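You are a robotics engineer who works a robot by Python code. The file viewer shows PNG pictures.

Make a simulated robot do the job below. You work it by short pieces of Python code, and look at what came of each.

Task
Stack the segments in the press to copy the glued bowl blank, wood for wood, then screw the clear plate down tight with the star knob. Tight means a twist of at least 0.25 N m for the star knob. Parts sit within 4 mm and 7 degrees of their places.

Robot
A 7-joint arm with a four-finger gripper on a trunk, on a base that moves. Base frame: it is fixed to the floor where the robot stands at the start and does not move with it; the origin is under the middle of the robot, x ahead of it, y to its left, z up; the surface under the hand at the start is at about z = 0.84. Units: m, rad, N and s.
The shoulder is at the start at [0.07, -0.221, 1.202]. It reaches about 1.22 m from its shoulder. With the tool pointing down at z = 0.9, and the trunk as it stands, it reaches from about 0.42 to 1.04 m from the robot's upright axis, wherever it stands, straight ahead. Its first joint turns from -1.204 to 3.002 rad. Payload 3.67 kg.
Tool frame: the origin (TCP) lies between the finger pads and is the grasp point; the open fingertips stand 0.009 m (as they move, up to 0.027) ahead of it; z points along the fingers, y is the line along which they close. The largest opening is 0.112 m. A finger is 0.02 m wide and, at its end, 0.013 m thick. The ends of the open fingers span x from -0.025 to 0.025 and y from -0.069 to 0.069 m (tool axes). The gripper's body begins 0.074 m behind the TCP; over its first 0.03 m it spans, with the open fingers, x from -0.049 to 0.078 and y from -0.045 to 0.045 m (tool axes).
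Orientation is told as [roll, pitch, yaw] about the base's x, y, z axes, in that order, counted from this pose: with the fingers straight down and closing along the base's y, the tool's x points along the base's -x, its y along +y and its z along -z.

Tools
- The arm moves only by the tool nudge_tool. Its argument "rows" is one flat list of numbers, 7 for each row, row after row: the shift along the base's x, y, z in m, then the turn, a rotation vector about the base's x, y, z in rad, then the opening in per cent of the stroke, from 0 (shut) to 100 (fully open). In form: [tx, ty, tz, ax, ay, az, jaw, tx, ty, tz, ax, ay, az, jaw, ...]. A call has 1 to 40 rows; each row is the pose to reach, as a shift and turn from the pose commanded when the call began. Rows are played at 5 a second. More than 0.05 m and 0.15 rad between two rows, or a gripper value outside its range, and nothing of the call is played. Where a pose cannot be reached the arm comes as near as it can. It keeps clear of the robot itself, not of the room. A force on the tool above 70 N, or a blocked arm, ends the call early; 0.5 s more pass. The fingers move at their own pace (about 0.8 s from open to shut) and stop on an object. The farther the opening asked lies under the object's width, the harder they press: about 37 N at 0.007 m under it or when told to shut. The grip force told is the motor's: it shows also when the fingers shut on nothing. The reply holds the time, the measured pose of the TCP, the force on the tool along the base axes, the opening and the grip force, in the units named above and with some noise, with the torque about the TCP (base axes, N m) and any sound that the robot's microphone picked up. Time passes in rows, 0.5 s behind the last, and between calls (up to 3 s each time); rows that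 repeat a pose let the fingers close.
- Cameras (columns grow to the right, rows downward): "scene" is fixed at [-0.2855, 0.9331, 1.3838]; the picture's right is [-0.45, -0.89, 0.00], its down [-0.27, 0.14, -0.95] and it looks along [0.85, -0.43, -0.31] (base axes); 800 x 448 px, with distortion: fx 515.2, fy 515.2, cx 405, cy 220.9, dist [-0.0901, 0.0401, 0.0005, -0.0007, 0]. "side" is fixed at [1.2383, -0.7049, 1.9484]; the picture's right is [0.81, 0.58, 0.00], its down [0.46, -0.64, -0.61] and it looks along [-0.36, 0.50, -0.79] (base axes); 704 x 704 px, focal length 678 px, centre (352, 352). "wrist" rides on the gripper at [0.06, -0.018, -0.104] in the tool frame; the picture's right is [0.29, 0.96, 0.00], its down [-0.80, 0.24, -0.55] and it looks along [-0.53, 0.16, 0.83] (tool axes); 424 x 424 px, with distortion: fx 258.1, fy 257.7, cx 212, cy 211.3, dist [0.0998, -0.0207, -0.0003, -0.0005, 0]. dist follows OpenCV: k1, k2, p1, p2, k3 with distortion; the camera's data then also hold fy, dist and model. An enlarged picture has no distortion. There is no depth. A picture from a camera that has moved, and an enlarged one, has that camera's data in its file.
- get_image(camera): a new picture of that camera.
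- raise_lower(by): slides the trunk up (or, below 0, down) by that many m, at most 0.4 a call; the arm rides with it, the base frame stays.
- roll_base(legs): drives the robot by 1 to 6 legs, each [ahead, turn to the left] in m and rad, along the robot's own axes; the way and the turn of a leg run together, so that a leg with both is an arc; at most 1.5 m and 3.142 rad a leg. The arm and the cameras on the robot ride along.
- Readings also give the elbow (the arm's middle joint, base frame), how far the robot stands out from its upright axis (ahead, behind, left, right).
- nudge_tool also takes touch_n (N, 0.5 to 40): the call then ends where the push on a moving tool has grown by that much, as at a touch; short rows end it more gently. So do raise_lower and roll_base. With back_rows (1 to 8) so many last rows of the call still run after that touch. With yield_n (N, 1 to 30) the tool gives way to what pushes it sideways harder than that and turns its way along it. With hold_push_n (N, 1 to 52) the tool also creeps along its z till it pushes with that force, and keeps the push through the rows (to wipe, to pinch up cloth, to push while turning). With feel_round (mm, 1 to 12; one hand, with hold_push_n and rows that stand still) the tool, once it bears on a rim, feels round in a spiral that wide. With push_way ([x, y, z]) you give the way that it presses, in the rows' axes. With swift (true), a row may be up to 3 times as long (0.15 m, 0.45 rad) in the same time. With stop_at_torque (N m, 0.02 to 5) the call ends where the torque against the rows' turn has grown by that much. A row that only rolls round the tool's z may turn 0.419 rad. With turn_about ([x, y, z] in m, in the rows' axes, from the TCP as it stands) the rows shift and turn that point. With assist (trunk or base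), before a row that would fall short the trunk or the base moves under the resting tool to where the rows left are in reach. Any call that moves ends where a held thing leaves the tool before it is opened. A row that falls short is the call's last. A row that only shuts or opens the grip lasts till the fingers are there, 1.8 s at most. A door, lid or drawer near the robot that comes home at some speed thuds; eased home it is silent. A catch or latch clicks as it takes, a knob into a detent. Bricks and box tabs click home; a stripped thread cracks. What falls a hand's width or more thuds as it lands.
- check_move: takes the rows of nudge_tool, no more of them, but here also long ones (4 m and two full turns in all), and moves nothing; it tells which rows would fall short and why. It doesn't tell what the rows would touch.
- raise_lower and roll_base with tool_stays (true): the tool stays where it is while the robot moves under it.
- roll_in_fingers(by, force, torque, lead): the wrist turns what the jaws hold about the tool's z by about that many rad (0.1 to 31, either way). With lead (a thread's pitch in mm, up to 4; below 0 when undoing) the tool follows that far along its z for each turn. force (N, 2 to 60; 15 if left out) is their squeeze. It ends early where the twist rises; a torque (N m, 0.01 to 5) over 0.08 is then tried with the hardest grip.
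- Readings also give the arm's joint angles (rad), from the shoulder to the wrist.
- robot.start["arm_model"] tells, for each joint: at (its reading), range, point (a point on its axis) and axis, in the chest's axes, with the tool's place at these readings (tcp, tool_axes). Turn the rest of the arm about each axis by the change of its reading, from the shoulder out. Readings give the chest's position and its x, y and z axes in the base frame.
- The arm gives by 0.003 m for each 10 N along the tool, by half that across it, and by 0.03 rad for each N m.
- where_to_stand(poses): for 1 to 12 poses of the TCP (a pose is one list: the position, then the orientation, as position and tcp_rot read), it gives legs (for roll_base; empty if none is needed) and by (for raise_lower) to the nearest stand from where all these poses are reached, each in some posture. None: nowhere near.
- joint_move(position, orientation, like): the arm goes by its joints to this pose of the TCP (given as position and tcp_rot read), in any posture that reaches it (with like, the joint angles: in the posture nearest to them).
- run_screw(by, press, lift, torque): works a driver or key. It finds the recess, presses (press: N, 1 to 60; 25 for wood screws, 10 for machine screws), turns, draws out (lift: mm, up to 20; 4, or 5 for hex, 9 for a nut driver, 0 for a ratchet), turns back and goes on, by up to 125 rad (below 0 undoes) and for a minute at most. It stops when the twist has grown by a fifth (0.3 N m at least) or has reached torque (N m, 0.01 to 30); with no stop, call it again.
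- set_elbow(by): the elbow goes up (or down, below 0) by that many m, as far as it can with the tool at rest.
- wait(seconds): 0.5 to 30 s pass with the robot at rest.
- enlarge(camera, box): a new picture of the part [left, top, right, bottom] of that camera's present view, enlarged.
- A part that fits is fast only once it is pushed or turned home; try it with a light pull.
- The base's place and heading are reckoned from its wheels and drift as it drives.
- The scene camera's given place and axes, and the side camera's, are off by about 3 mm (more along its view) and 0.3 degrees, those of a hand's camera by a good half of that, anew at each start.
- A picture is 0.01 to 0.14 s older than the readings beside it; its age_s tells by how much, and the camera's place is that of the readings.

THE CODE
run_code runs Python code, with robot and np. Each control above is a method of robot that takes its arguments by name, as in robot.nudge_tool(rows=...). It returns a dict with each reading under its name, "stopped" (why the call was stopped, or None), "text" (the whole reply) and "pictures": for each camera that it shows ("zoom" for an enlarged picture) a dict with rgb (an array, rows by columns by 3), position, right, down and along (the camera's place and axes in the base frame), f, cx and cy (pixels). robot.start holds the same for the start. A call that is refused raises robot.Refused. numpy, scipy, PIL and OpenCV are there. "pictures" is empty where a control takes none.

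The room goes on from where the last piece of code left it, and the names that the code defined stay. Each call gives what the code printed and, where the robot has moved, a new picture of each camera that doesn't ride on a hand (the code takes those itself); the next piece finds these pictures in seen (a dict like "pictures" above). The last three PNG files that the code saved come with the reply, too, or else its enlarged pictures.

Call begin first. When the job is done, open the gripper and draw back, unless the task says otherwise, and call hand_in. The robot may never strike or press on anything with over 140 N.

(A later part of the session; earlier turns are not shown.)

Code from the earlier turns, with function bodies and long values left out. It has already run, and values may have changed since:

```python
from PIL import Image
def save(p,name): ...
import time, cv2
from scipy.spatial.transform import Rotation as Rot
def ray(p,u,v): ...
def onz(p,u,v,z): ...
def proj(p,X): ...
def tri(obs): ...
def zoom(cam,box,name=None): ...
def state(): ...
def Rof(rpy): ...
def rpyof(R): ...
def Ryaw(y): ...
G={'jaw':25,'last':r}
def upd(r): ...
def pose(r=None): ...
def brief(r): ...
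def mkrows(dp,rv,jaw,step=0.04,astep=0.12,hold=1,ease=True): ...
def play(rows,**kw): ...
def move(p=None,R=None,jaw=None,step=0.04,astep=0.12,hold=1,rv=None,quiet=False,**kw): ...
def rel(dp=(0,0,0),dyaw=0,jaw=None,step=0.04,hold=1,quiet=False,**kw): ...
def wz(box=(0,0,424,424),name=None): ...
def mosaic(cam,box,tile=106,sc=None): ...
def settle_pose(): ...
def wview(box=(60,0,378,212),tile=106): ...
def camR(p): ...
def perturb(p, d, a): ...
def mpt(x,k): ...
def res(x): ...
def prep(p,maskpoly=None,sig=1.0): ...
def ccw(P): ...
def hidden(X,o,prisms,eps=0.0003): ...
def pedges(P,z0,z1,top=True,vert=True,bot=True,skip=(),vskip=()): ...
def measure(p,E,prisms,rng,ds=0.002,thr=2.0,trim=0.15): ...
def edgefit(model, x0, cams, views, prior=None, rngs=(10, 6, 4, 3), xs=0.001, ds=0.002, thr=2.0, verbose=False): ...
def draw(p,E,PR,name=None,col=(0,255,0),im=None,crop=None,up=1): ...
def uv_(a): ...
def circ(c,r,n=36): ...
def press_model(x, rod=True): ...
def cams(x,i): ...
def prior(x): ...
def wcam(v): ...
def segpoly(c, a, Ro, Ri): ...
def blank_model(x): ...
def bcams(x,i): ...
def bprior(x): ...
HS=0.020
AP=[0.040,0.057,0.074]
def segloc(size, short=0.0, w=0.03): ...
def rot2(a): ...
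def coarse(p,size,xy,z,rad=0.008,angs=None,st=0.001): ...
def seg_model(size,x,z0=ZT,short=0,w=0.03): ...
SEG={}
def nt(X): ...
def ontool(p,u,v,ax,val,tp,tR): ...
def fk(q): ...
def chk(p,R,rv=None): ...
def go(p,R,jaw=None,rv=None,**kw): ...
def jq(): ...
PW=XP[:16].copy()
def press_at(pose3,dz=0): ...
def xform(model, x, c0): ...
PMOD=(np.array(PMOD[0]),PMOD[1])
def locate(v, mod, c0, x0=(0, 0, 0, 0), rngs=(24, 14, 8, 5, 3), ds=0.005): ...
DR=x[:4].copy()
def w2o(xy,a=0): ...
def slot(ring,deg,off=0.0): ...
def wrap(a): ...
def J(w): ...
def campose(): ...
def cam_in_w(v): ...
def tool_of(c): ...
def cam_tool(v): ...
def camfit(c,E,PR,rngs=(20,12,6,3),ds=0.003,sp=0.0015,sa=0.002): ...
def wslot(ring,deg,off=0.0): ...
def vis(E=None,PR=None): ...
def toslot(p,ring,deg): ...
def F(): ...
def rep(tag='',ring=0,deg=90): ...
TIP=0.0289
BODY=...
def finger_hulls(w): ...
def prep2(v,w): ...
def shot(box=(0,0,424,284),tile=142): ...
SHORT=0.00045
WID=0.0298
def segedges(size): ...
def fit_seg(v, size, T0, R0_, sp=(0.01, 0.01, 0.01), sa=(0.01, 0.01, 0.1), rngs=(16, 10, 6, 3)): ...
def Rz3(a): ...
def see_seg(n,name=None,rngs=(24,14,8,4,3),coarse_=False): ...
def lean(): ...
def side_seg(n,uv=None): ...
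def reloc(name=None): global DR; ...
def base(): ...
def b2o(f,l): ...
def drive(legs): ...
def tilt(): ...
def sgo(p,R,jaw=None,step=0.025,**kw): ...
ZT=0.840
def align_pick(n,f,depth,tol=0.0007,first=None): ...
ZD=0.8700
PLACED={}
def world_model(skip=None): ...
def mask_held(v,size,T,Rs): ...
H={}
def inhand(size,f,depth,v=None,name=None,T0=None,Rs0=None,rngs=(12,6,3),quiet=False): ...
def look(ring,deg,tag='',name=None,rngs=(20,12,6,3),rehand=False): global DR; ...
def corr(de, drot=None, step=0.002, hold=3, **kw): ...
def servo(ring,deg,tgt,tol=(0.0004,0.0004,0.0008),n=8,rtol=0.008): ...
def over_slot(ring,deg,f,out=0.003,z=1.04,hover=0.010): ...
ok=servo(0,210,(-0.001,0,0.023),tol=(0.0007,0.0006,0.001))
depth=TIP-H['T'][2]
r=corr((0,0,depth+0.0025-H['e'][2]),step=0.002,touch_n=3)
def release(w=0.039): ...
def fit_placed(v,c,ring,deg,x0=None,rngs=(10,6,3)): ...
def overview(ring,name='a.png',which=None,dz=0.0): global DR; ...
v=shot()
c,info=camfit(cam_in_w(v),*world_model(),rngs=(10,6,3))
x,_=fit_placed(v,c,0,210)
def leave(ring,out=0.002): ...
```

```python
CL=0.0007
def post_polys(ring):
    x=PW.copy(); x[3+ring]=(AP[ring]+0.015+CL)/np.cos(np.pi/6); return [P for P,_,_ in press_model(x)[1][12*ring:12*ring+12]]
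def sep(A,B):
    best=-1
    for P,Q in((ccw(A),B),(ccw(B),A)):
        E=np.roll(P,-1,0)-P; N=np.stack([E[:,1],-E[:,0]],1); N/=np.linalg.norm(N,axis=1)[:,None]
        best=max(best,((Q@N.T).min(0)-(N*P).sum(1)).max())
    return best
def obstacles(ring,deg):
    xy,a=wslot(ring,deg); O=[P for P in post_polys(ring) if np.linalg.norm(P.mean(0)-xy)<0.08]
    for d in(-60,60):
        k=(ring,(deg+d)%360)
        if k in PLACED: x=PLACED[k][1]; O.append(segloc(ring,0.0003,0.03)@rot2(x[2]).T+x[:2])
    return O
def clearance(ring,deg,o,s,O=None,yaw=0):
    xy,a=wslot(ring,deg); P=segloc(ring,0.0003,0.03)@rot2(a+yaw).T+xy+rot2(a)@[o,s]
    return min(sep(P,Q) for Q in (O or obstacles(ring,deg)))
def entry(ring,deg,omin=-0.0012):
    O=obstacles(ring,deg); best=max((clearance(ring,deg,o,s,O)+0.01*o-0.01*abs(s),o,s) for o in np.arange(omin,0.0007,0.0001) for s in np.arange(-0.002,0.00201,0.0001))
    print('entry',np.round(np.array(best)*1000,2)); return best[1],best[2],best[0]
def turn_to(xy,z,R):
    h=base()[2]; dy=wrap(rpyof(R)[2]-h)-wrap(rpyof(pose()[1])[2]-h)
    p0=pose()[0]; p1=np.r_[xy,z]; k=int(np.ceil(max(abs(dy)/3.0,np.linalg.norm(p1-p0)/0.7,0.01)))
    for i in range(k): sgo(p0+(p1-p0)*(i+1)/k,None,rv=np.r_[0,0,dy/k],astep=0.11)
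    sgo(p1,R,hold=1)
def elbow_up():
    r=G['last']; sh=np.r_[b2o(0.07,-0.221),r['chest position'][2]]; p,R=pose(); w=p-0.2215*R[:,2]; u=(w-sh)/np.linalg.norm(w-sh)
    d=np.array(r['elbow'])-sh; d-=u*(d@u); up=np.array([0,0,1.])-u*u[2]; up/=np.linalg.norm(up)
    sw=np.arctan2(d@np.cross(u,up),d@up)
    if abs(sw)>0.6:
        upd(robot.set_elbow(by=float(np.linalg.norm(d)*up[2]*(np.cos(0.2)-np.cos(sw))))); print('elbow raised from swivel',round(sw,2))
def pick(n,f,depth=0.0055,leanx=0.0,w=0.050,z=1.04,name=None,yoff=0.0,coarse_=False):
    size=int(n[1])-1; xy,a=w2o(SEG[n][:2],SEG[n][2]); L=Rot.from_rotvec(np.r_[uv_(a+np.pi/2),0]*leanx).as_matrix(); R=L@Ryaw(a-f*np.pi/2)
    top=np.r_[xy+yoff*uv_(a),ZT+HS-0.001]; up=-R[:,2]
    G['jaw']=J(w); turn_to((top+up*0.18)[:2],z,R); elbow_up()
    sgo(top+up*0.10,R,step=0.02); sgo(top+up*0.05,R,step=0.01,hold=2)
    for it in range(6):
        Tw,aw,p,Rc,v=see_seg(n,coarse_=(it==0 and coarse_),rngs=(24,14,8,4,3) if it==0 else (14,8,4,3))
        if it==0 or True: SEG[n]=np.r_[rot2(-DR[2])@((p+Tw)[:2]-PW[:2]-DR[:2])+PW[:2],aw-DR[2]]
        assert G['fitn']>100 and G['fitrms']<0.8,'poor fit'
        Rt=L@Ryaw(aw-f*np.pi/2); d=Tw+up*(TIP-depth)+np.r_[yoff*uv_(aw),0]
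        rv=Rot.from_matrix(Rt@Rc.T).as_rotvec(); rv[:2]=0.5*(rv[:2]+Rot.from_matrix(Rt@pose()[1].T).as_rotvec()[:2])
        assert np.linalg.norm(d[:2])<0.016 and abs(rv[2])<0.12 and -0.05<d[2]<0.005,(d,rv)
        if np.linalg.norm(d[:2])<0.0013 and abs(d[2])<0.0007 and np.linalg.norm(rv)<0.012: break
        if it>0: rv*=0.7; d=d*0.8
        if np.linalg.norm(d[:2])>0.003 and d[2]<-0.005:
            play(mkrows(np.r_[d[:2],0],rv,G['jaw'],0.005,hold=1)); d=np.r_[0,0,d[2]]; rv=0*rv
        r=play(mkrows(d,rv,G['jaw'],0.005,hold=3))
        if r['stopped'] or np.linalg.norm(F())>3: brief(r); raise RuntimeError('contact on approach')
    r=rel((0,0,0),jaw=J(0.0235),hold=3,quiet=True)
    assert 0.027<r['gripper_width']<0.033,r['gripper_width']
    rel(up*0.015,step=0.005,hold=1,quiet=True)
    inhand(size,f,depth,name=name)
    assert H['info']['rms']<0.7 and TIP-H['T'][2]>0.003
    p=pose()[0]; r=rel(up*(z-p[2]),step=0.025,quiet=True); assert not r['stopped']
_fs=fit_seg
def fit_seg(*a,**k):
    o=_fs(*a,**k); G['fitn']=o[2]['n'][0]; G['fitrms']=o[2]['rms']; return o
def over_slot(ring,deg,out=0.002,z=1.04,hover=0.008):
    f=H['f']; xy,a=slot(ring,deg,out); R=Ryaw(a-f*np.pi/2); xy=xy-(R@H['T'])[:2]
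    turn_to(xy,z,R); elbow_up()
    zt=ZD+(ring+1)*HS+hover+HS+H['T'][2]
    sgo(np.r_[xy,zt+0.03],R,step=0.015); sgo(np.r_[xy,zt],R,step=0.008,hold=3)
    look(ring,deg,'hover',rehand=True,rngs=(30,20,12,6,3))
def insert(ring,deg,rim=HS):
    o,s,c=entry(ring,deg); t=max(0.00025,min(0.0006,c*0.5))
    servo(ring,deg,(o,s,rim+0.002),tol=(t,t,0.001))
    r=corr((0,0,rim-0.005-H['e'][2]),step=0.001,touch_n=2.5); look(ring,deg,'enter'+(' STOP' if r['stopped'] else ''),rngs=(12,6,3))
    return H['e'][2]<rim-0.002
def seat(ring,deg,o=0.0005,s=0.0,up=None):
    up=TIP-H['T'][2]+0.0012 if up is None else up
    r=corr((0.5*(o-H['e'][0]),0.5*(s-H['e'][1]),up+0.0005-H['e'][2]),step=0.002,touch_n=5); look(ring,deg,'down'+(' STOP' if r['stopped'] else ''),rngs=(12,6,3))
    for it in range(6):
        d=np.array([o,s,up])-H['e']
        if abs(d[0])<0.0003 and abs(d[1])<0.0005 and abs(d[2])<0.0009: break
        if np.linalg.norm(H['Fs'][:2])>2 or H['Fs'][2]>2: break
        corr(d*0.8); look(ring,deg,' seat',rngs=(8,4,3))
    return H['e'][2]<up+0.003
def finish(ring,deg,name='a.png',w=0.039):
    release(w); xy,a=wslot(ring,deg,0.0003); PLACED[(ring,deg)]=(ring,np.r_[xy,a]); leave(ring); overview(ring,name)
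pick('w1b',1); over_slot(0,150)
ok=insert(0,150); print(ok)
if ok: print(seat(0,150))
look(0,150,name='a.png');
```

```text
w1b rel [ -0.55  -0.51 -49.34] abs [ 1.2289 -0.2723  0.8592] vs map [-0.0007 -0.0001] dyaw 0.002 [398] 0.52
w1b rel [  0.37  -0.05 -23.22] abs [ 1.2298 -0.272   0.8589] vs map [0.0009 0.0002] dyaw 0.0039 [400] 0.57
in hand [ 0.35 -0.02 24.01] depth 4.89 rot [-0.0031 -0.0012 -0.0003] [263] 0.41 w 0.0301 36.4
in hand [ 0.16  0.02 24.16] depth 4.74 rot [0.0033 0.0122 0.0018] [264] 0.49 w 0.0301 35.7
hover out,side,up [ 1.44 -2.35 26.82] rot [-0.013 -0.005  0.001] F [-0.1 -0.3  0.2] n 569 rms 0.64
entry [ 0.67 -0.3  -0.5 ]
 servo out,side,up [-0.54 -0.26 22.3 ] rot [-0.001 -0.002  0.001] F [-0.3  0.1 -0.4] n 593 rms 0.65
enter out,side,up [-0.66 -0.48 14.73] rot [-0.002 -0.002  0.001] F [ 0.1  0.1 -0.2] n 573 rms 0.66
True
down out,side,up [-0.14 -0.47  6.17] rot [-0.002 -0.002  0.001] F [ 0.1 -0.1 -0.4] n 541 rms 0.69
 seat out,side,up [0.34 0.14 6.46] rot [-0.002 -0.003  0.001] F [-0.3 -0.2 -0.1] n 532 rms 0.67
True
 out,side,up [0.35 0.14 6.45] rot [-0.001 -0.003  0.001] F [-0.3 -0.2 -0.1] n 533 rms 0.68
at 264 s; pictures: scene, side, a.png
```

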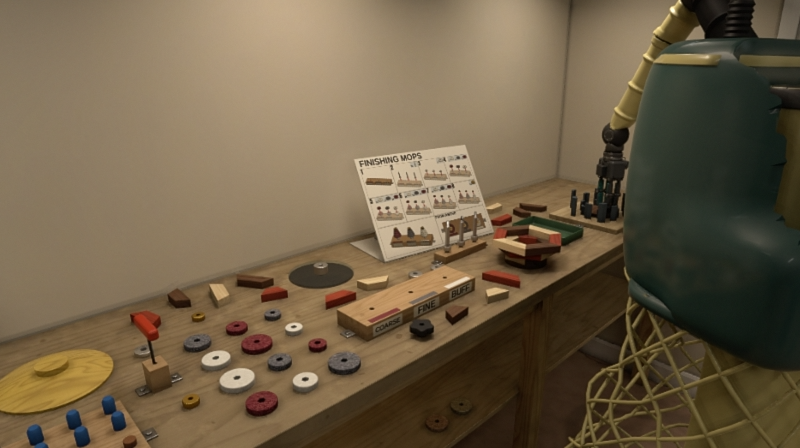

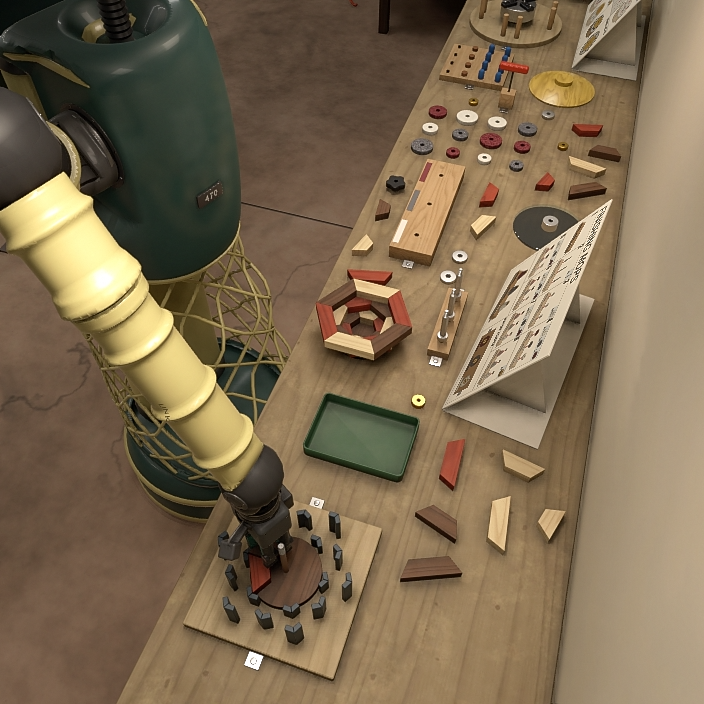

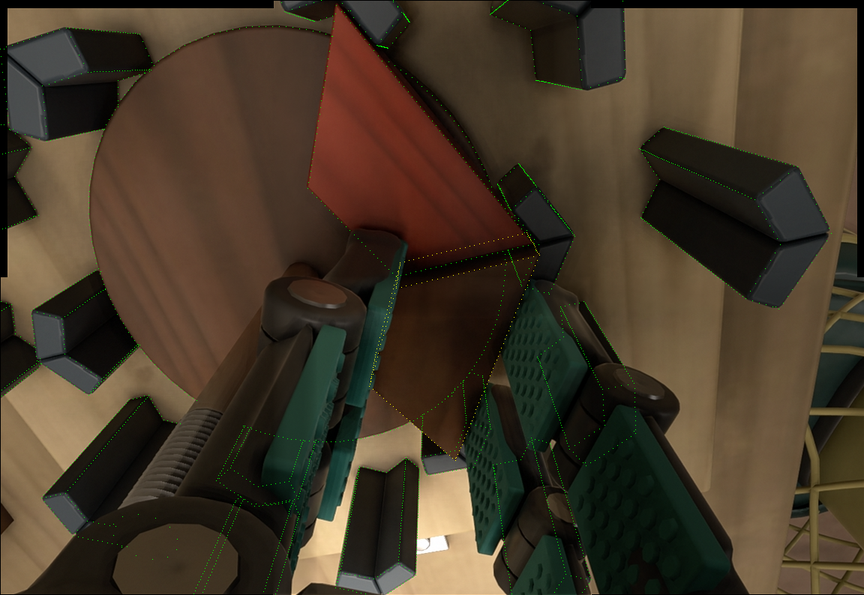

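```python
def inhand(size,f,depth,v=None,name=None,T0=None,Rs0=None,rngs=(12,6,3),quiet=False):
    v=dict(shot((71,0,355,284)) if v is None else v)
    prep(v,BODY); ct=cam_tool(v); m=np.ones_like(v['_ok'])
    for i,h in enumerate(finger_hulls(G['last']['gripper_width'])):
        if i in(0,3): continue
        cv2.fillConvexPoly(m,cv2.convexHull(np.round(proj(ct,h)).astype(np.int32)),0)
    v['_ok']&=cv2.erode(m,np.ones((5,5),np.uint8))
    N=np.array([[0,f,0],[f,0,0],[0,0,-1.]])
    if T0 is None: T0=np.array([0,0,TIP-depth])
    T,Rs,info=fit_seg(v,size,T0,N,sp=(0.003,0.0005,0.002),sa=(0.0012,0.0012,0.002),rngs=rngs)
    if not quiet: print('in hand',(T*1000).round(2),'depth',round((TIP-T[2])*1000,2),'rot',Rot.from_matrix(Rs@N.T).as_rotvec(),info['n'],round(info['rms'],2),'w',G['last']['gripper_width'],G['last']['grip_force'])
    if name: draw(info['cam'],*info['mod'],name)
    H.update(size=size,f=f,T=T,Rs=Rs,info=info)
    return T,Rs
finish(0,150)
pick('m1b',-1,leanx=-0.07,w=0.042,yoff=-0.003,name='b.png',depth=0.006); lean()
```

```text
open 0.0381 [ 0.06  0.09 -0.06] []
  placed r1@210: out,side [-0.04  0.  ] yaw 0.27 dz -0.24 tilt [-0.001 -0.001] n 158 rms 0.26
  placed r1@150: out,side [ 0.34 -0.19] yaw 0.17 dz -0.18 tilt [-0.003  0.003] n 158 rms 0.29
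m1b rel [  6.02   0.14 -49.49] abs [ 1.2338 -0.1197  0.8594] vs map [-0.0002  0.0005] dyaw 0.0004 [307] 0.19
m1b rel [  4.36   0.23 -24.28] abs [ 1.2334 -0.119   0.8588] vs map [-0.0004  0.0007] dyaw -0.0013 [335] 0.32
m1b rel [  5.06  -0.17 -22.86] abs [ 1.2334 -0.119   0.8587] vs map [-0.  0.] dyaw 0.0008 [332] 0.33
in hand [-0.39  0.47 24.02] depth 4.88 rot [-0.0013  0.0014  0.004 ] [241] 0.85 w 0.0302 36.4
Traceback (most recent call last):
  File "code43", line 17, in <module>
    pick('m1b',-1,leanx=-0.07,w=0.042,yoff=-0.003,name='b.png',depth=0.006); lean()
    ~~~~^^^^^^^^^^^^^^^^^^^^^^^^^^^^^^^^^^^^^^^^^^^^^^^^^^^^^^^^^^^^^^^^^^^
  File "code42", line 56, in pick
    assert H['info']['rms']<0.7 and TIP-H['T'][2]>0.003
           ^^^^^^^^^^^^^^^^^^^^^^^^^^^^^^^^^^^^^^^^^^^^
AssertionError
at 286 s; pictures: scene, side, a.png, b.png
```

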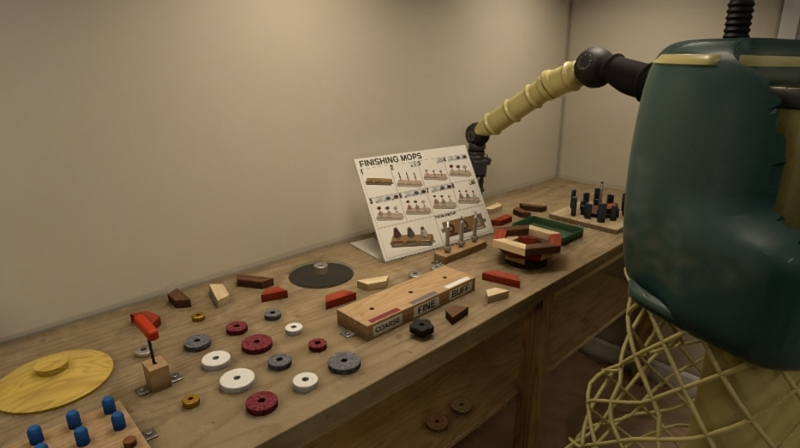

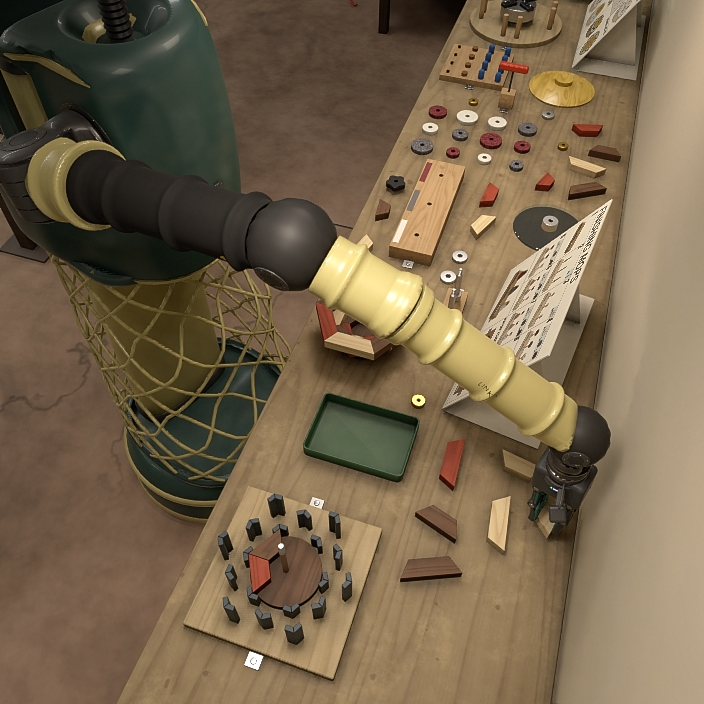

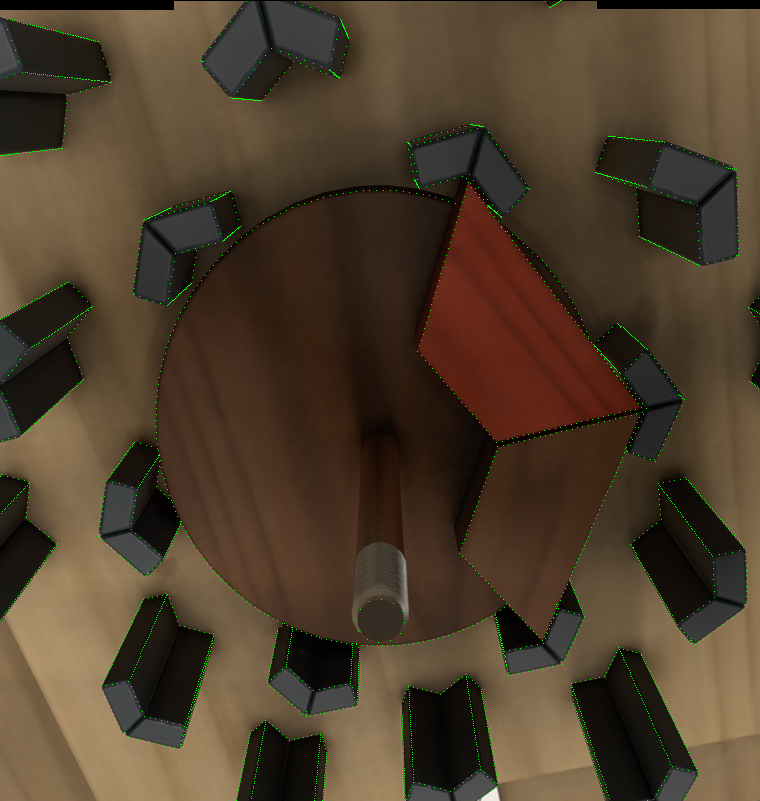

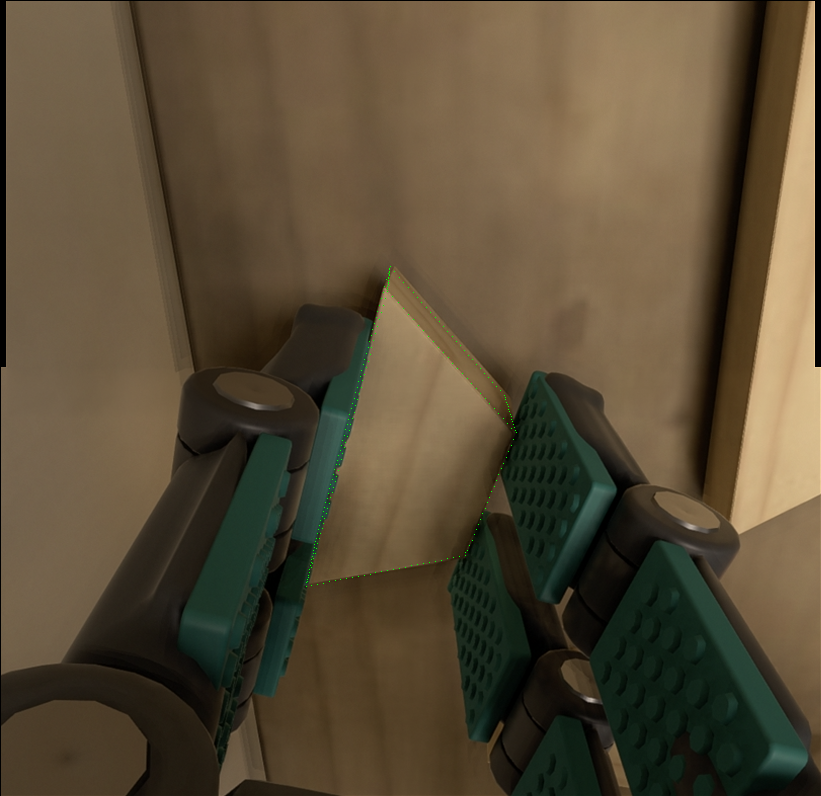

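```python
lean()
def inhand(size,f,depth,v=None,name=None,T0=None,Rs0=None,rngs=(12,6,3),quiet=False,sa=(0.0012,0.0012,0.002),sy=0.0005):
    v=dict(mosaic('wrist',(130,40,290,240),100) if v is None else v)
    prep(v,BODY); ct=cam_tool(v); m=np.ones_like(v['_ok'])
    for i,h in enumerate(finger_hulls(G['last']['gripper_width'])):
        if i in(0,3): continue
        cv2.fillConvexPoly(m,cv2.convexHull(np.round(proj(ct,h)).astype(np.int32)),0)
    v['_ok']&=cv2.erode(m,np.ones((5,5),np.uint8))
    N=np.array([[0,f,0],[f,0,0],[0,0,-1.]])
    if T0 is None: T0=np.array([0,0,TIP-depth])
    T,Rs,info=fit_seg(v,size,T0,N if Rs0 is None else Rs0,sp=(0.003,sy,0.002),sa=sa,rngs=rngs)
    if not quiet: print('in hand',(T*1000).round(2),'depth',round((TIP-T[2])*1000,2),'rot',Rot.from_matrix(Rs@N.T).as_rotvec(),info['n'],round(info['rms'],2),'w',G['last']['gripper_width'],G['last']['grip_force'])
    if name: draw(info['cam'],*info['mod'],name)
    H.update(size=size,f=f,T=T,Rs=Rs,info=info)
    return T,Rs
inhand(0,-1,0.005,sa=(0.03,0.03,0.01),sy=0.002,rngs=(16,10,6,3),name='a.png');
```

```text
chest [0.2433, -0.0382, 1.2494] up [0.0002, -0.0002, 1.0] base [0.2418, -0.0385, -0.051] q [1.847, -0.072, 0.337, 0.911, -0.393, -0.913, -1.22] elbow [0.8112, -0.2399, 1.3576]
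in hand [ 0.04 -0.07 23.35] depth 5.55 rot [-0.083  -0.0084 -0.0018] [229] 0.43 w 0.0302 36.4
at 286 s; pictures: a.png
```

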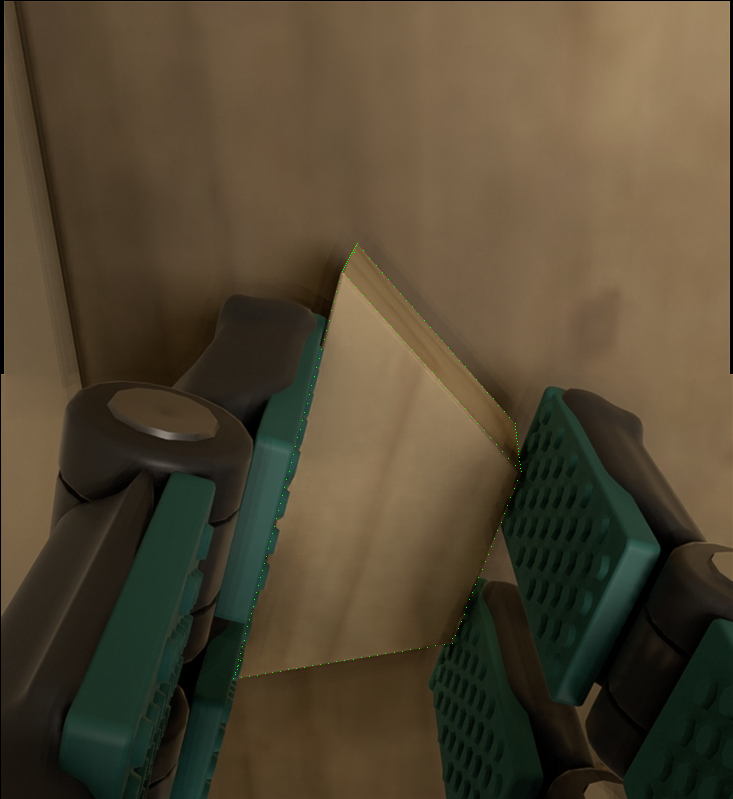

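```python
def setdown(n,xyw,w=0.05,zc=0.945):
    # put the held segment on the bench at a place in the start frame, hand attitude kept
    p,R=pose(); xy,_=w2o(xyw); off=R@H['T']
    sgo(np.r_[xy-off[:2],max(p[2],zc)],None,step=0.02); sgo(np.r_[xy-off[:2],ZT+HS-off[2]+0.008],None,step=0.01)
    r=rel((0,0,-0.016),step=0.001,touch_n=2.5,quiet=True); assert r['stopped']
    p,R=pose(); Rs=R@H['Rs']; SEG[n]=np.r_[xyw,np.arctan2(Rs[1,0],Rs[0,0])-DR[2]]
    release(w); rel((0,0,0.012),step=0.004,quiet=True,hold=0); rel((0,0,0.05),step=0.02,quiet=True)
rel((-0.008,0,0.045),step=0.012,quiet=True)
setdown('m1b',np.array([1.222,-0.29]))
pick('m1b',-1,name='a.png'); lean()
```

```text
Traceback (most recent call last):
  File "code45", line 5, in setdown
    sgo(np.r_[xy-off[:2],max(p[2],zc)],None,step=0.02); sgo(np.r_[xy-off[:2],ZT+HS-off[2]+0.008],None,step=0.01)
    ~~~^^^^^^^^^^^^^^^^^^^^^^^^^^^^^^^^^^^^^^^^^^^^^^^
  File "code36", line 5, in sgo
    r=go(p,R,jaw,step=step,quiet=True,**kw)
  File "code21", line 6, in go
    t=chk(p,R,rv)
  File "code21", line 3, in chk
    p0,Rc=pose(); rv=Rot.from_matrix(R@Rc.T).as_rotvec() if rv is None else rv
                                     ~^~~~~
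ValueError: matmul: Input operand 0 does not have enough dimensions (has 0, gufunc core with signature (n?,k),(k,m?)->(n?,m?) requires 1)
at 287 s; pictures: scene, side
```

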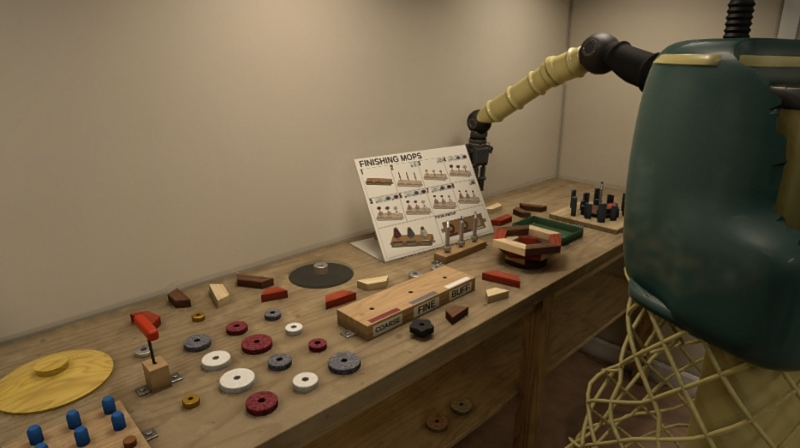

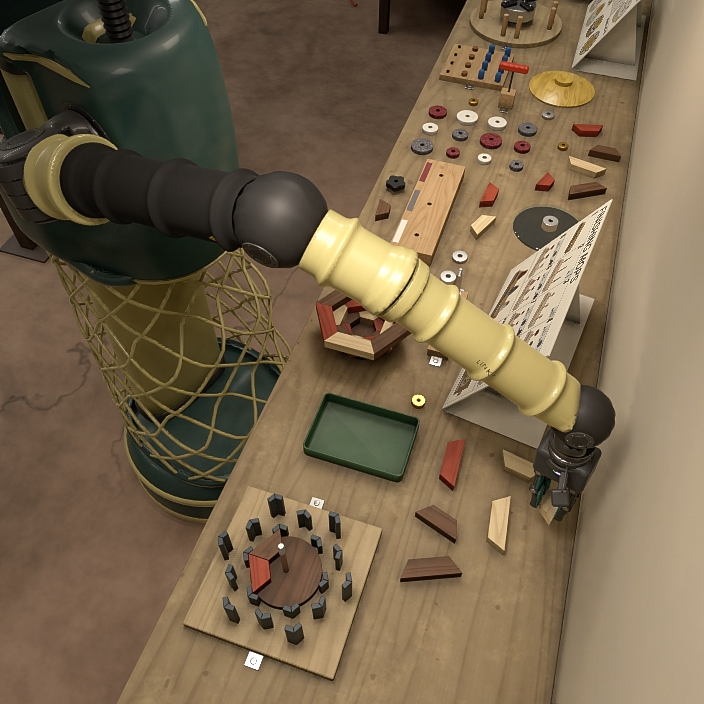

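```python
def chk(p,R,rv=None):
    p0,Rc=pose()
    if rv is None: rv=np.zeros(3) if R is None else Rot.from_matrix(R@Rc.T).as_rotvec()
    return robot.check_move(rows=[*map(float,np.array(p)-p0),*map(float,rv),G['jaw']])['text']
setdown('m1b',np.array([1.222,-0.29]))
pick('m1b',-1,name='a.png'); lean()
```

```text
t 295.2 pos [1.2221, -0.2928, 0.8815] rot [-0.069, -0.005, 1.556] F [0.4, 0.1, 1.6] T [-0.05, 0.01, 0.05] w 0.0302 gf 36.0 stop stopped in row 13: the force on the tool changed by as much as was asked; the commanded pose now lies on the row's line, as far along as the tool got {}
open 0.0492 [ 0.14 -0.06  0.06] []
m1b rel [  0.83  -0.74 -48.36] abs [ 1.224  -0.2923  0.8599] vs map [ 0.0025 -0.0013] dyaw 0.0026 [421] 0.56
m1b rel [  0.16   0.81 -24.01] abs [ 1.2226 -0.2924  0.8593] vs map [-0.0014 -0.0001] dyaw -0.0028 [447] 0.62
in hand [ 0.16 -0.32 23.27] depth 5.63 rot [ 0.001  -0.0018 -0.0008] [235] 0.49 w 0.03 36.2
chest [0.2431, -0.0376, 1.2507] up [0.0, -0.0002, 1.0] base [0.2418, -0.0385, -0.051] q [2.021, 0.129, 0.312, 0.958, -0.372, -1.117, -1.424] elbow [0.7809, -0.3417, 1.4458]
at 313 s; pictures: scene, side, a.png
```

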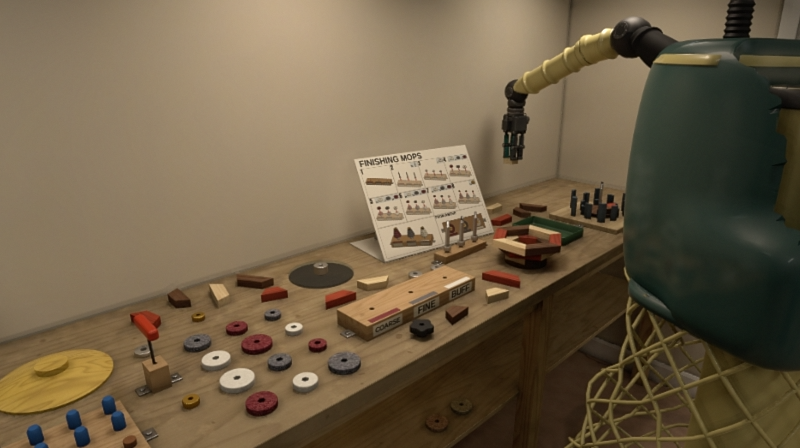

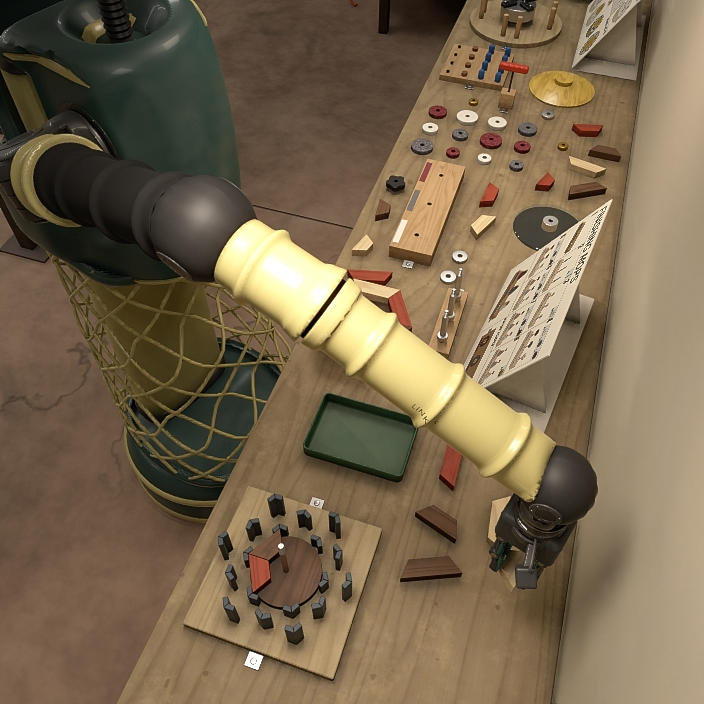

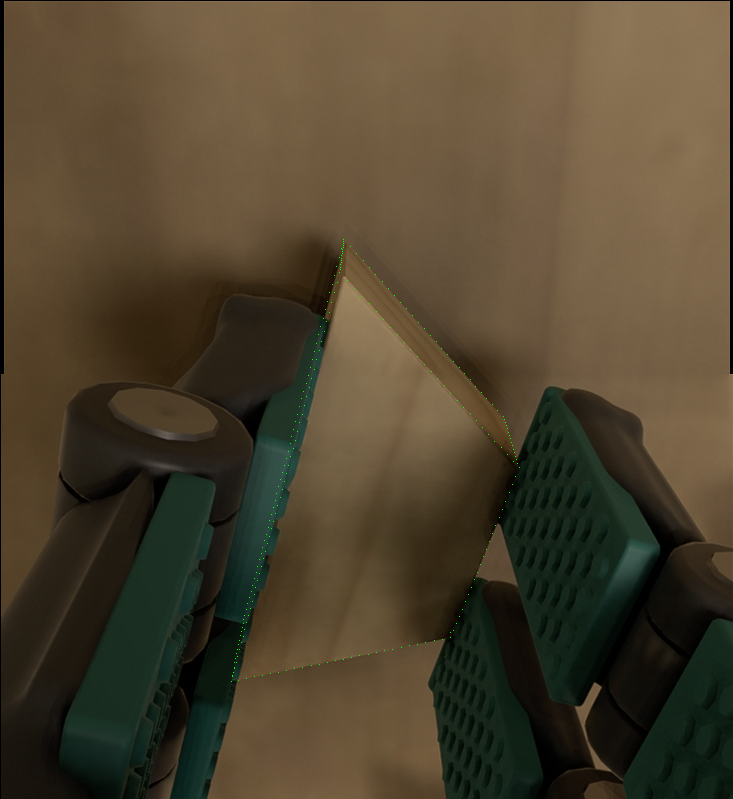

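```python
def place(ring,deg,o=0.0005,s=0.0,rim=HS,up=None,w=0.039,name='a.png'):
    over_slot(ring,deg)
    if not insert(ring,deg,rim): look(ring,deg,name=name); print('NOT ENTERED'); return False
    if not seat(ring,deg,o,s,up): look(ring,deg,name=name); print('NOT SEATED'); return False
    finish(ring,deg,name,w); return True
place(0,270)
```

```text
in hand [ 0.24 -0.34 23.17] depth 5.73 rot [ 0.0007 -0.0016 -0.0011] [238] 0.51 w 0.03 36.3
hover out,side,up [ 2.63 -0.47 27.53] rot [-0.003 -0.003  0.   ] F [ 0.2  0.2 -0. ] n 643 rms 0.62
entry [ 0.65 -0.1   0.4 ]
 servo out,side,up [-0.23  0.37 21.98] rot [-0.003 -0.003  0.001] F [ 0.  -0.1 -0.2] n 650 rms 0.65
enter STOP out,side,up [ 0.15  0.46 20.34] rot [-0.003 -0.003  0.001] F [-0.2  0.2  0.1] n 638 rms 0.65
 out,side,up [ 0.15  0.46 20.34] rot [-0.003 -0.003  0.001] F [-0.2  0.2  0.1] n 639 rms 0.65
NOT ENTERED
at 323 s; pictures: scene, side, a.png
```

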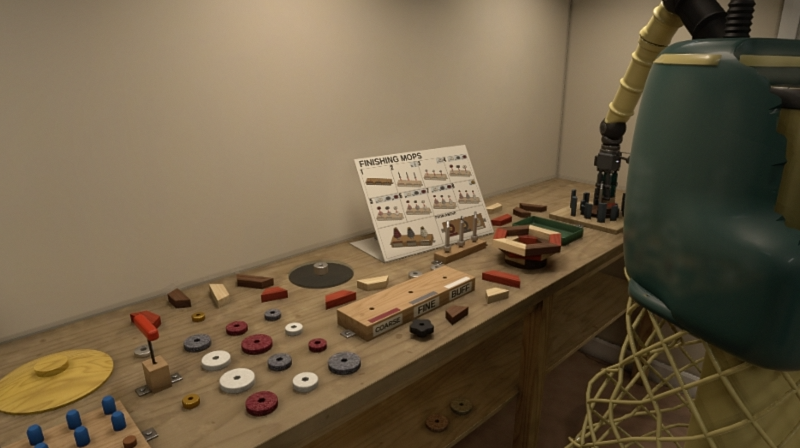

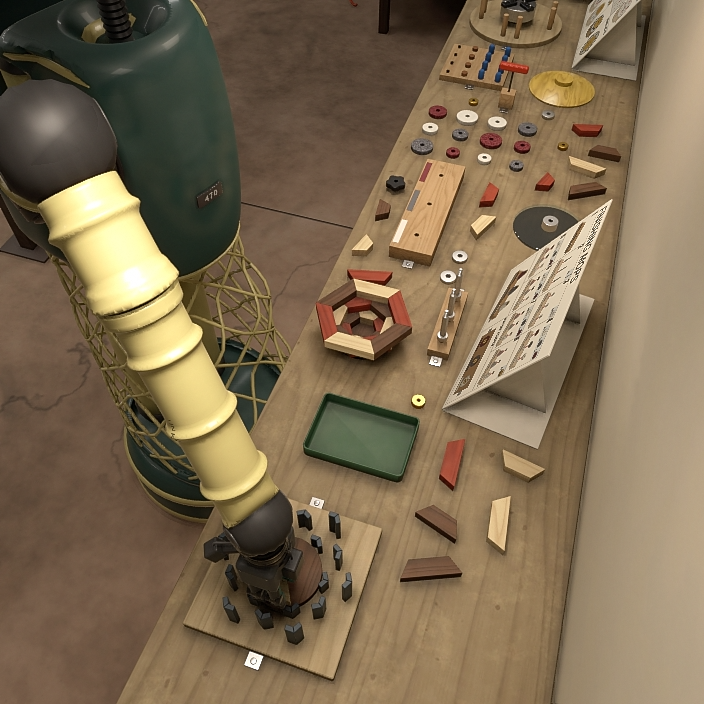

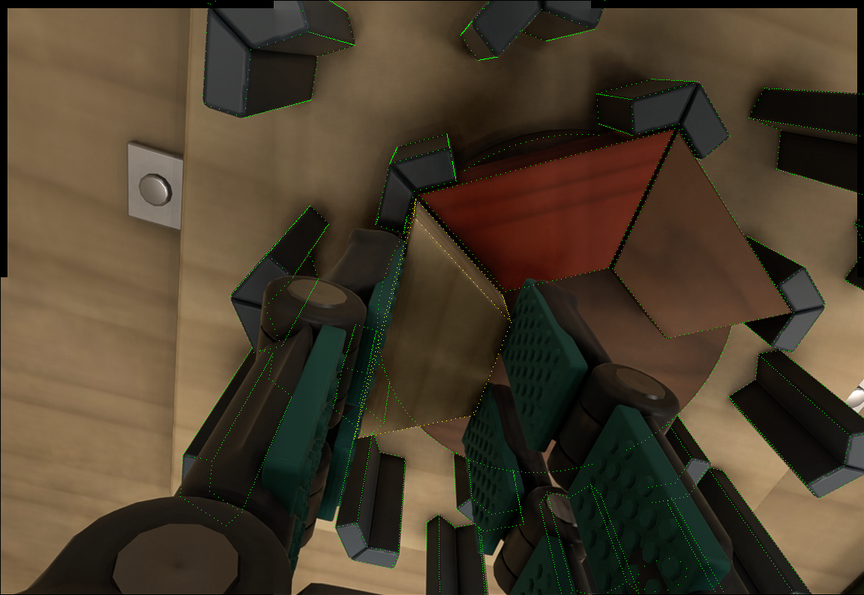

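```python
def contact_point(n=4):
    Fs=[];Ts=[]
    for i in range(n):
        r=upd(robot.wait(seconds=0.5)); Fs.append(r['mean force']); Ts.append(r['ft_torque'])
    Fm=np.mean(Fs,0);Tm=np.mean(Ts,0); a=H['a']+DR[2]
    Fl=np.r_[rot2(-a)@Fm[:2],Fm[2]]; Tl=np.r_[rot2(-a)@Tm[:2],Tm[2]]; h=-(H['T'][2]+HS)
    if Fl[2]<1: print('  no load',Fl.round(1)); return None
    ro=(-Tl[1]+h*Fl[0])/Fl[2]; rs=(Tl[0]+h*Fl[1])/Fl[2]
    print('  bears at out,side',round(ro*1000),round(rs*1000),'F',Fl.round(1)); return np.array([ro,rs])
for i in range(3):
    corr((0,0,-0.0008)); look(0,270,'press',rngs=(8,4,3))
    if H['Fs'][2]>2.5 or H['e'][2]<0.018: break
contact_point()
```

```text
press out,side,up [-0.41  0.7  19.34] rot [-0.003 -0.003  0.001] F [0.3 0.  0. ] n 639 rms 0.66
press out,side,up [-0.09  0.52 18.9 ] rot [-0.002 -0.002  0.001] F [-0.3 -0.6 -0.3] n 633 rms 0.65
press out,side,up [ 0.24  0.34 17.51] rot [-0.002 -0.002  0.001] F [-0.6 -1.1 -0.4] n 627 rms 0.64
  no load [-0.5 -1.1  0.1]
at 328 s; pictures: scene, side, 841_zoom.png, 842_zoom.png, 843_zoom.png
```

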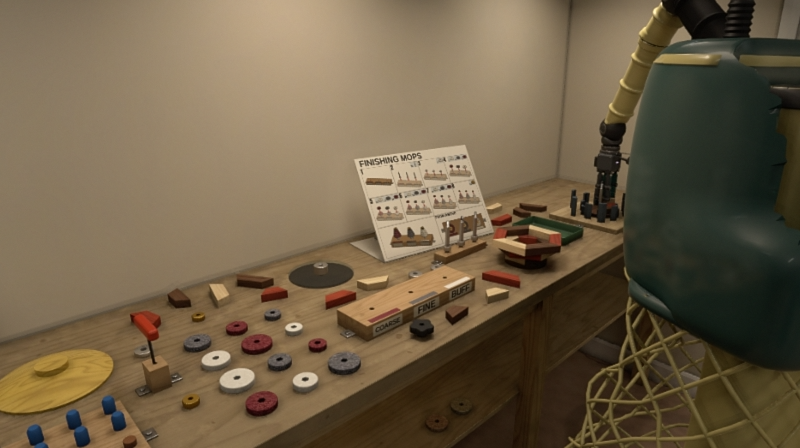

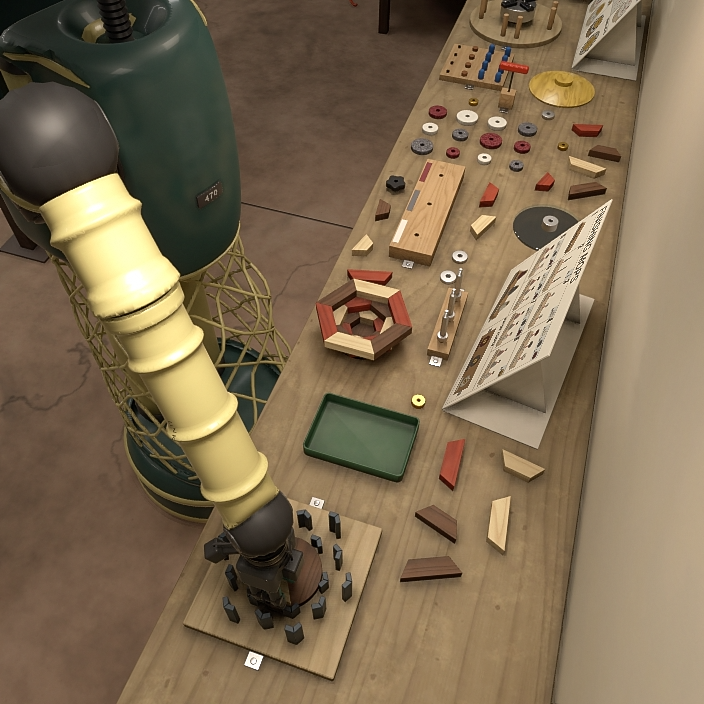

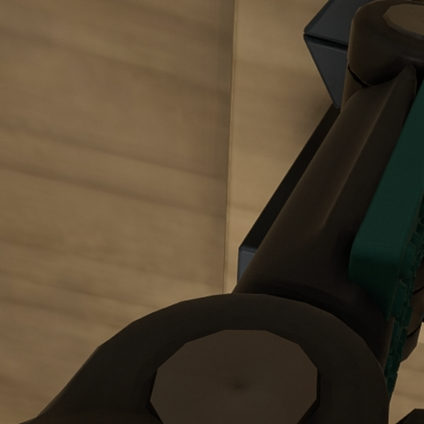

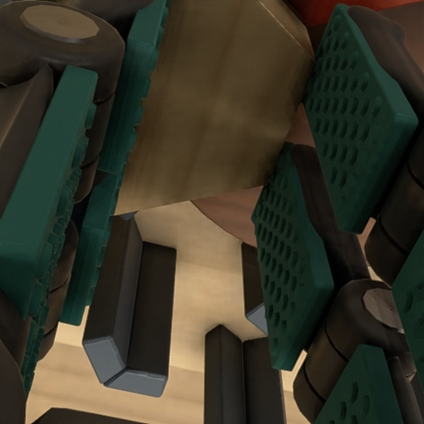

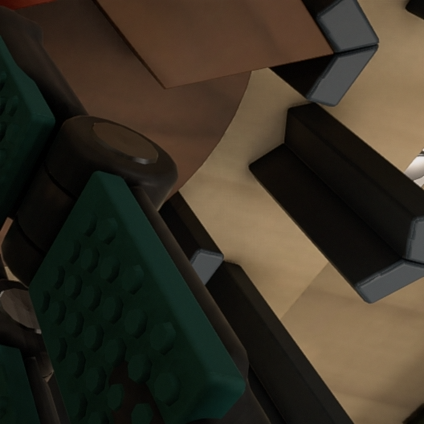

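```python
GAM=0.5
def prep(p,maskpoly=None,sig=1.0):
    im=p['rgb'].astype(np.float32)
    if GAM==0.5: p['_im']=cv2.GaussianBlur(np.sqrt(im+4)*12,(0,0),sig)
    else: p['_im']=cv2.GaussianBlur(((im+4)/70)**GAM*50/GAM,(0,0),sig)
    ok=(p['rgb'].max(2)>0).astype(np.uint8)
    ok=cv2.morphologyEx(ok,cv2.MORPH_CLOSE,np.ones((3,3),np.uint8))
    if maskpoly is not None:
        cv2.fillPoly(ok,[np.round(maskpoly*p['f']+[p['cx'],p['cy']]).astype(np.int32)],0)
    ok[:2]=0;ok[-2:]=0;ok[:,:2]=0;ok[:,-2:]=0
    p['_ok']=cv2.erode(ok,np.ones((9,9),np.uint8))
    return p
print(seat(0,270,0.0004,0.0)); finish(0,270)
v,c=H['ov']
for GAM in(0.5,1.0,2.2):
    c2=prep(dict(c)); c2['_ok']=c['_ok']
    for k in PLACED:
        _,PRw=world_model(skip=k)
        def model(x):
            P=segloc(0,x[3],x[4])@rot2(x[2]).T+x[:2]; return np.array(pedges(P,ZD,ZD+HS))[0::3],PRw+[(P,ZD,ZD+HS-0.001)]
        x,info=edgefit(model,np.r_[PLACED[k][1],SHORT,WID],lambda x,i:c2,[c2],rngs=(5,3),ds=0.001,thr=1.0); print(GAM,k,(x[3:]*1000).round(2),round(info['rms'],2))
GAM=0.5
```

```text
down out,side,up [0.13 0.42 8.25] rot [-0.003 -0.004  0.002] F [-0.7 -0.7  0.5] n 582 rms 0.67
 seat out,side,up [0.5  0.22 6.73] rot [-0.003 -0.003  0.001] F [-0.8 -1.  -0.1] n 574 rms 0.65
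True
open 0.0383 [-0.22  0.17  0.18] []
  placed r1@210: out,side [0.02 0.04] yaw 0.33 dz 0.30 tilt [ 0.003 -0.003] n 158 rms 0.54
  placed r1@150: out,side [ 0.14 -0.36] yaw 0.51 dz -0.20 tilt [-0.001 -0.002] n 158 rms 0.25
  placed r1@270: out,side [-1.25  0.14] yaw 1.07 dz 0.68 tilt [ 0.004 -0.003] n 158 rms 0.35
0.5 (0, 210) [ 0.08 29.71] 0.2
0.5 (0, 150) [ 0.45 29.71] 0.23
0.5 (0, 270) [ 0.39 30.19] 0.2
1.0 (0, 210) [ 0.06 29.69] 0.17
1.0 (0, 150) [ 0.48 29.67] 0.19
1.0 (0, 270) [ 0.39 29.94] 0.14
2.2 (0, 210) [ 0.06 29.56] 0.17
2.2 (0, 150) [ 0.52 29.53] 0.12
2.2 (0, 270) [ 0.46 29.73] 0.11
at 337 s; pictures: scene, side, a.png
```

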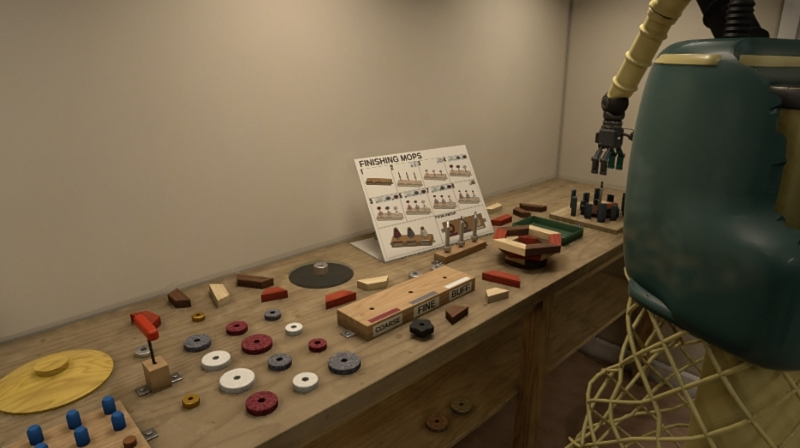

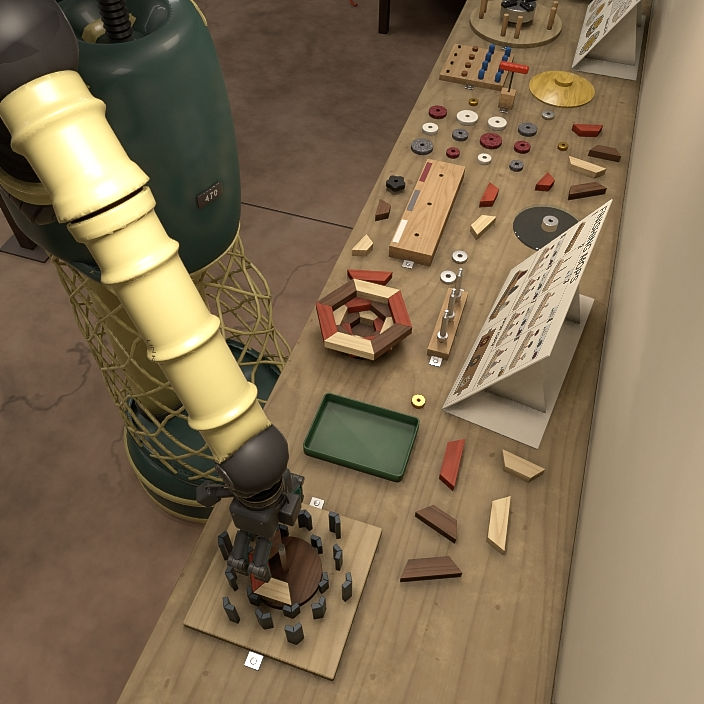

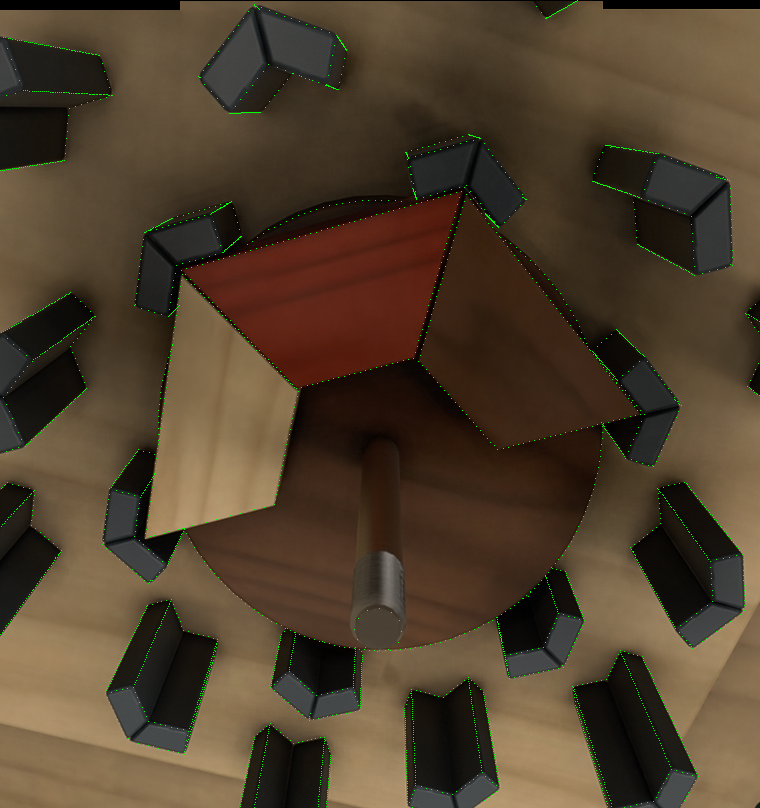

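```python
GAM=1.0; SHORT=0.0004; WID=0.0298
def tool_vis(rngs=(24,14,7,3)):
    v=shot(); c,info=camfit(cam_in_w(v),*world_model(),rngs=rngs,sp=0.003,sa=0.003); assert info['rms']<0.9,info
    return tool_of(c)
def drag(ring,deg,side=0.0,d=(0.0045,0),f=None,out=0.009,fz=4.0,name='a.png',ov=True):
    xy,a=slot(ring,deg,out); xy=xy+side*uv_(a+np.pi/2); H['a']=a-DR[2]
    if f is None:
        y0=rpyof(pose()[1])[2]; h=base()[2]; f=min((1,-1),key=lambda f:abs(wrap(a-f*np.pi/2-y0))+abs(wrap(a-f*np.pi/2-h)))
    R=Rot.from_rotvec(np.r_[uv_(a+np.pi/2),0]*-0.08).as_matrix()@Ryaw(a-f*np.pi/2); top=ZD+(ring+1)*HS; up=-R[:,2]
    G['jaw']=J(0.003); turn_to(xy,1.03,R); elbow_up()
    tp=np.r_[xy,top]+up*(TIP-0.001)
    sgo(tp+[0,0,0.03],R,step=0.015); sgo(tp+[0,0,0.007],R,step=0.008,hold=2)
    p,_=tool_vis(); wxy,wa=wslot(ring,deg,out); tw=np.r_[wxy+side*uv_(wa+np.pi/2),top]+up*(TIP-0.001)
    rel(np.r_[(tw-p)[:2],0],quiet=True,step=0.003)
    r=rel((0,0,-0.012),step=0.001,touch_n=2.5,quiet=True); assert r['stopped']
    for i in range(5):
        upd(robot.wait(seconds=0.5))
        if F()[2]>fz-1: break
        rel((0,0,-0.0006),quiet=True)
    p0,_=tool_vis((10,6,3)); f0=F()
    rel(np.r_[rot2(a)@np.array(d),0],step=0.0007,hold=3,quiet=True); p1,_=tool_vis((10,6,3))
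    print('drag',(rot2(-wa)@(p1-p0)[:2]*1000).round(2),'F',f0,np.r_[rot2(-a)@F()[:2],F()[2]].round(1))
    rel((0,0,0.008),step=0.002,quiet=True,hold=0); rel((0,0,1.025+0.01*ring-pose()[0][2]),step=0.02,quiet=True)
    if ov: overview(ring,name)
drag(0,270,side=0.005)
```

```text
t 345.8 pos [0.9442, -0.4963, 0.9177] rot [-0.076, 0.006, 0.291] F [-0.2, 0.6, 1.7] T [0.02, 0.01, 0.01] w 0.0022 gf 0.3 stop stopped in row 9: the force on the tool changed by as much as was asked; the commanded pose now lies on the row's line, as far along as the tool got {}
drag [4.07 0.  ] F [-0.86  0.95  3.17] [-1.3  0.3  3.2]
  placed r1@210: out,side [ 0.03 -0.16] yaw 0.58 dz -0.50 tilt [-0.001 -0.002] n 158 rms 0.20
  placed r1@150: out,side [ 0.13 -0.41] yaw 0.50 dz -0.47 tilt [ 0.002 -0.002] n 158 rms 0.27
  placed r1@270: out,side [0.62 0.27] yaw 0.03 dz 0.14 tilt [ 0.003 -0.   ] n 158 rms 0.17
at 356 s; pictures: scene, side, a.png
```

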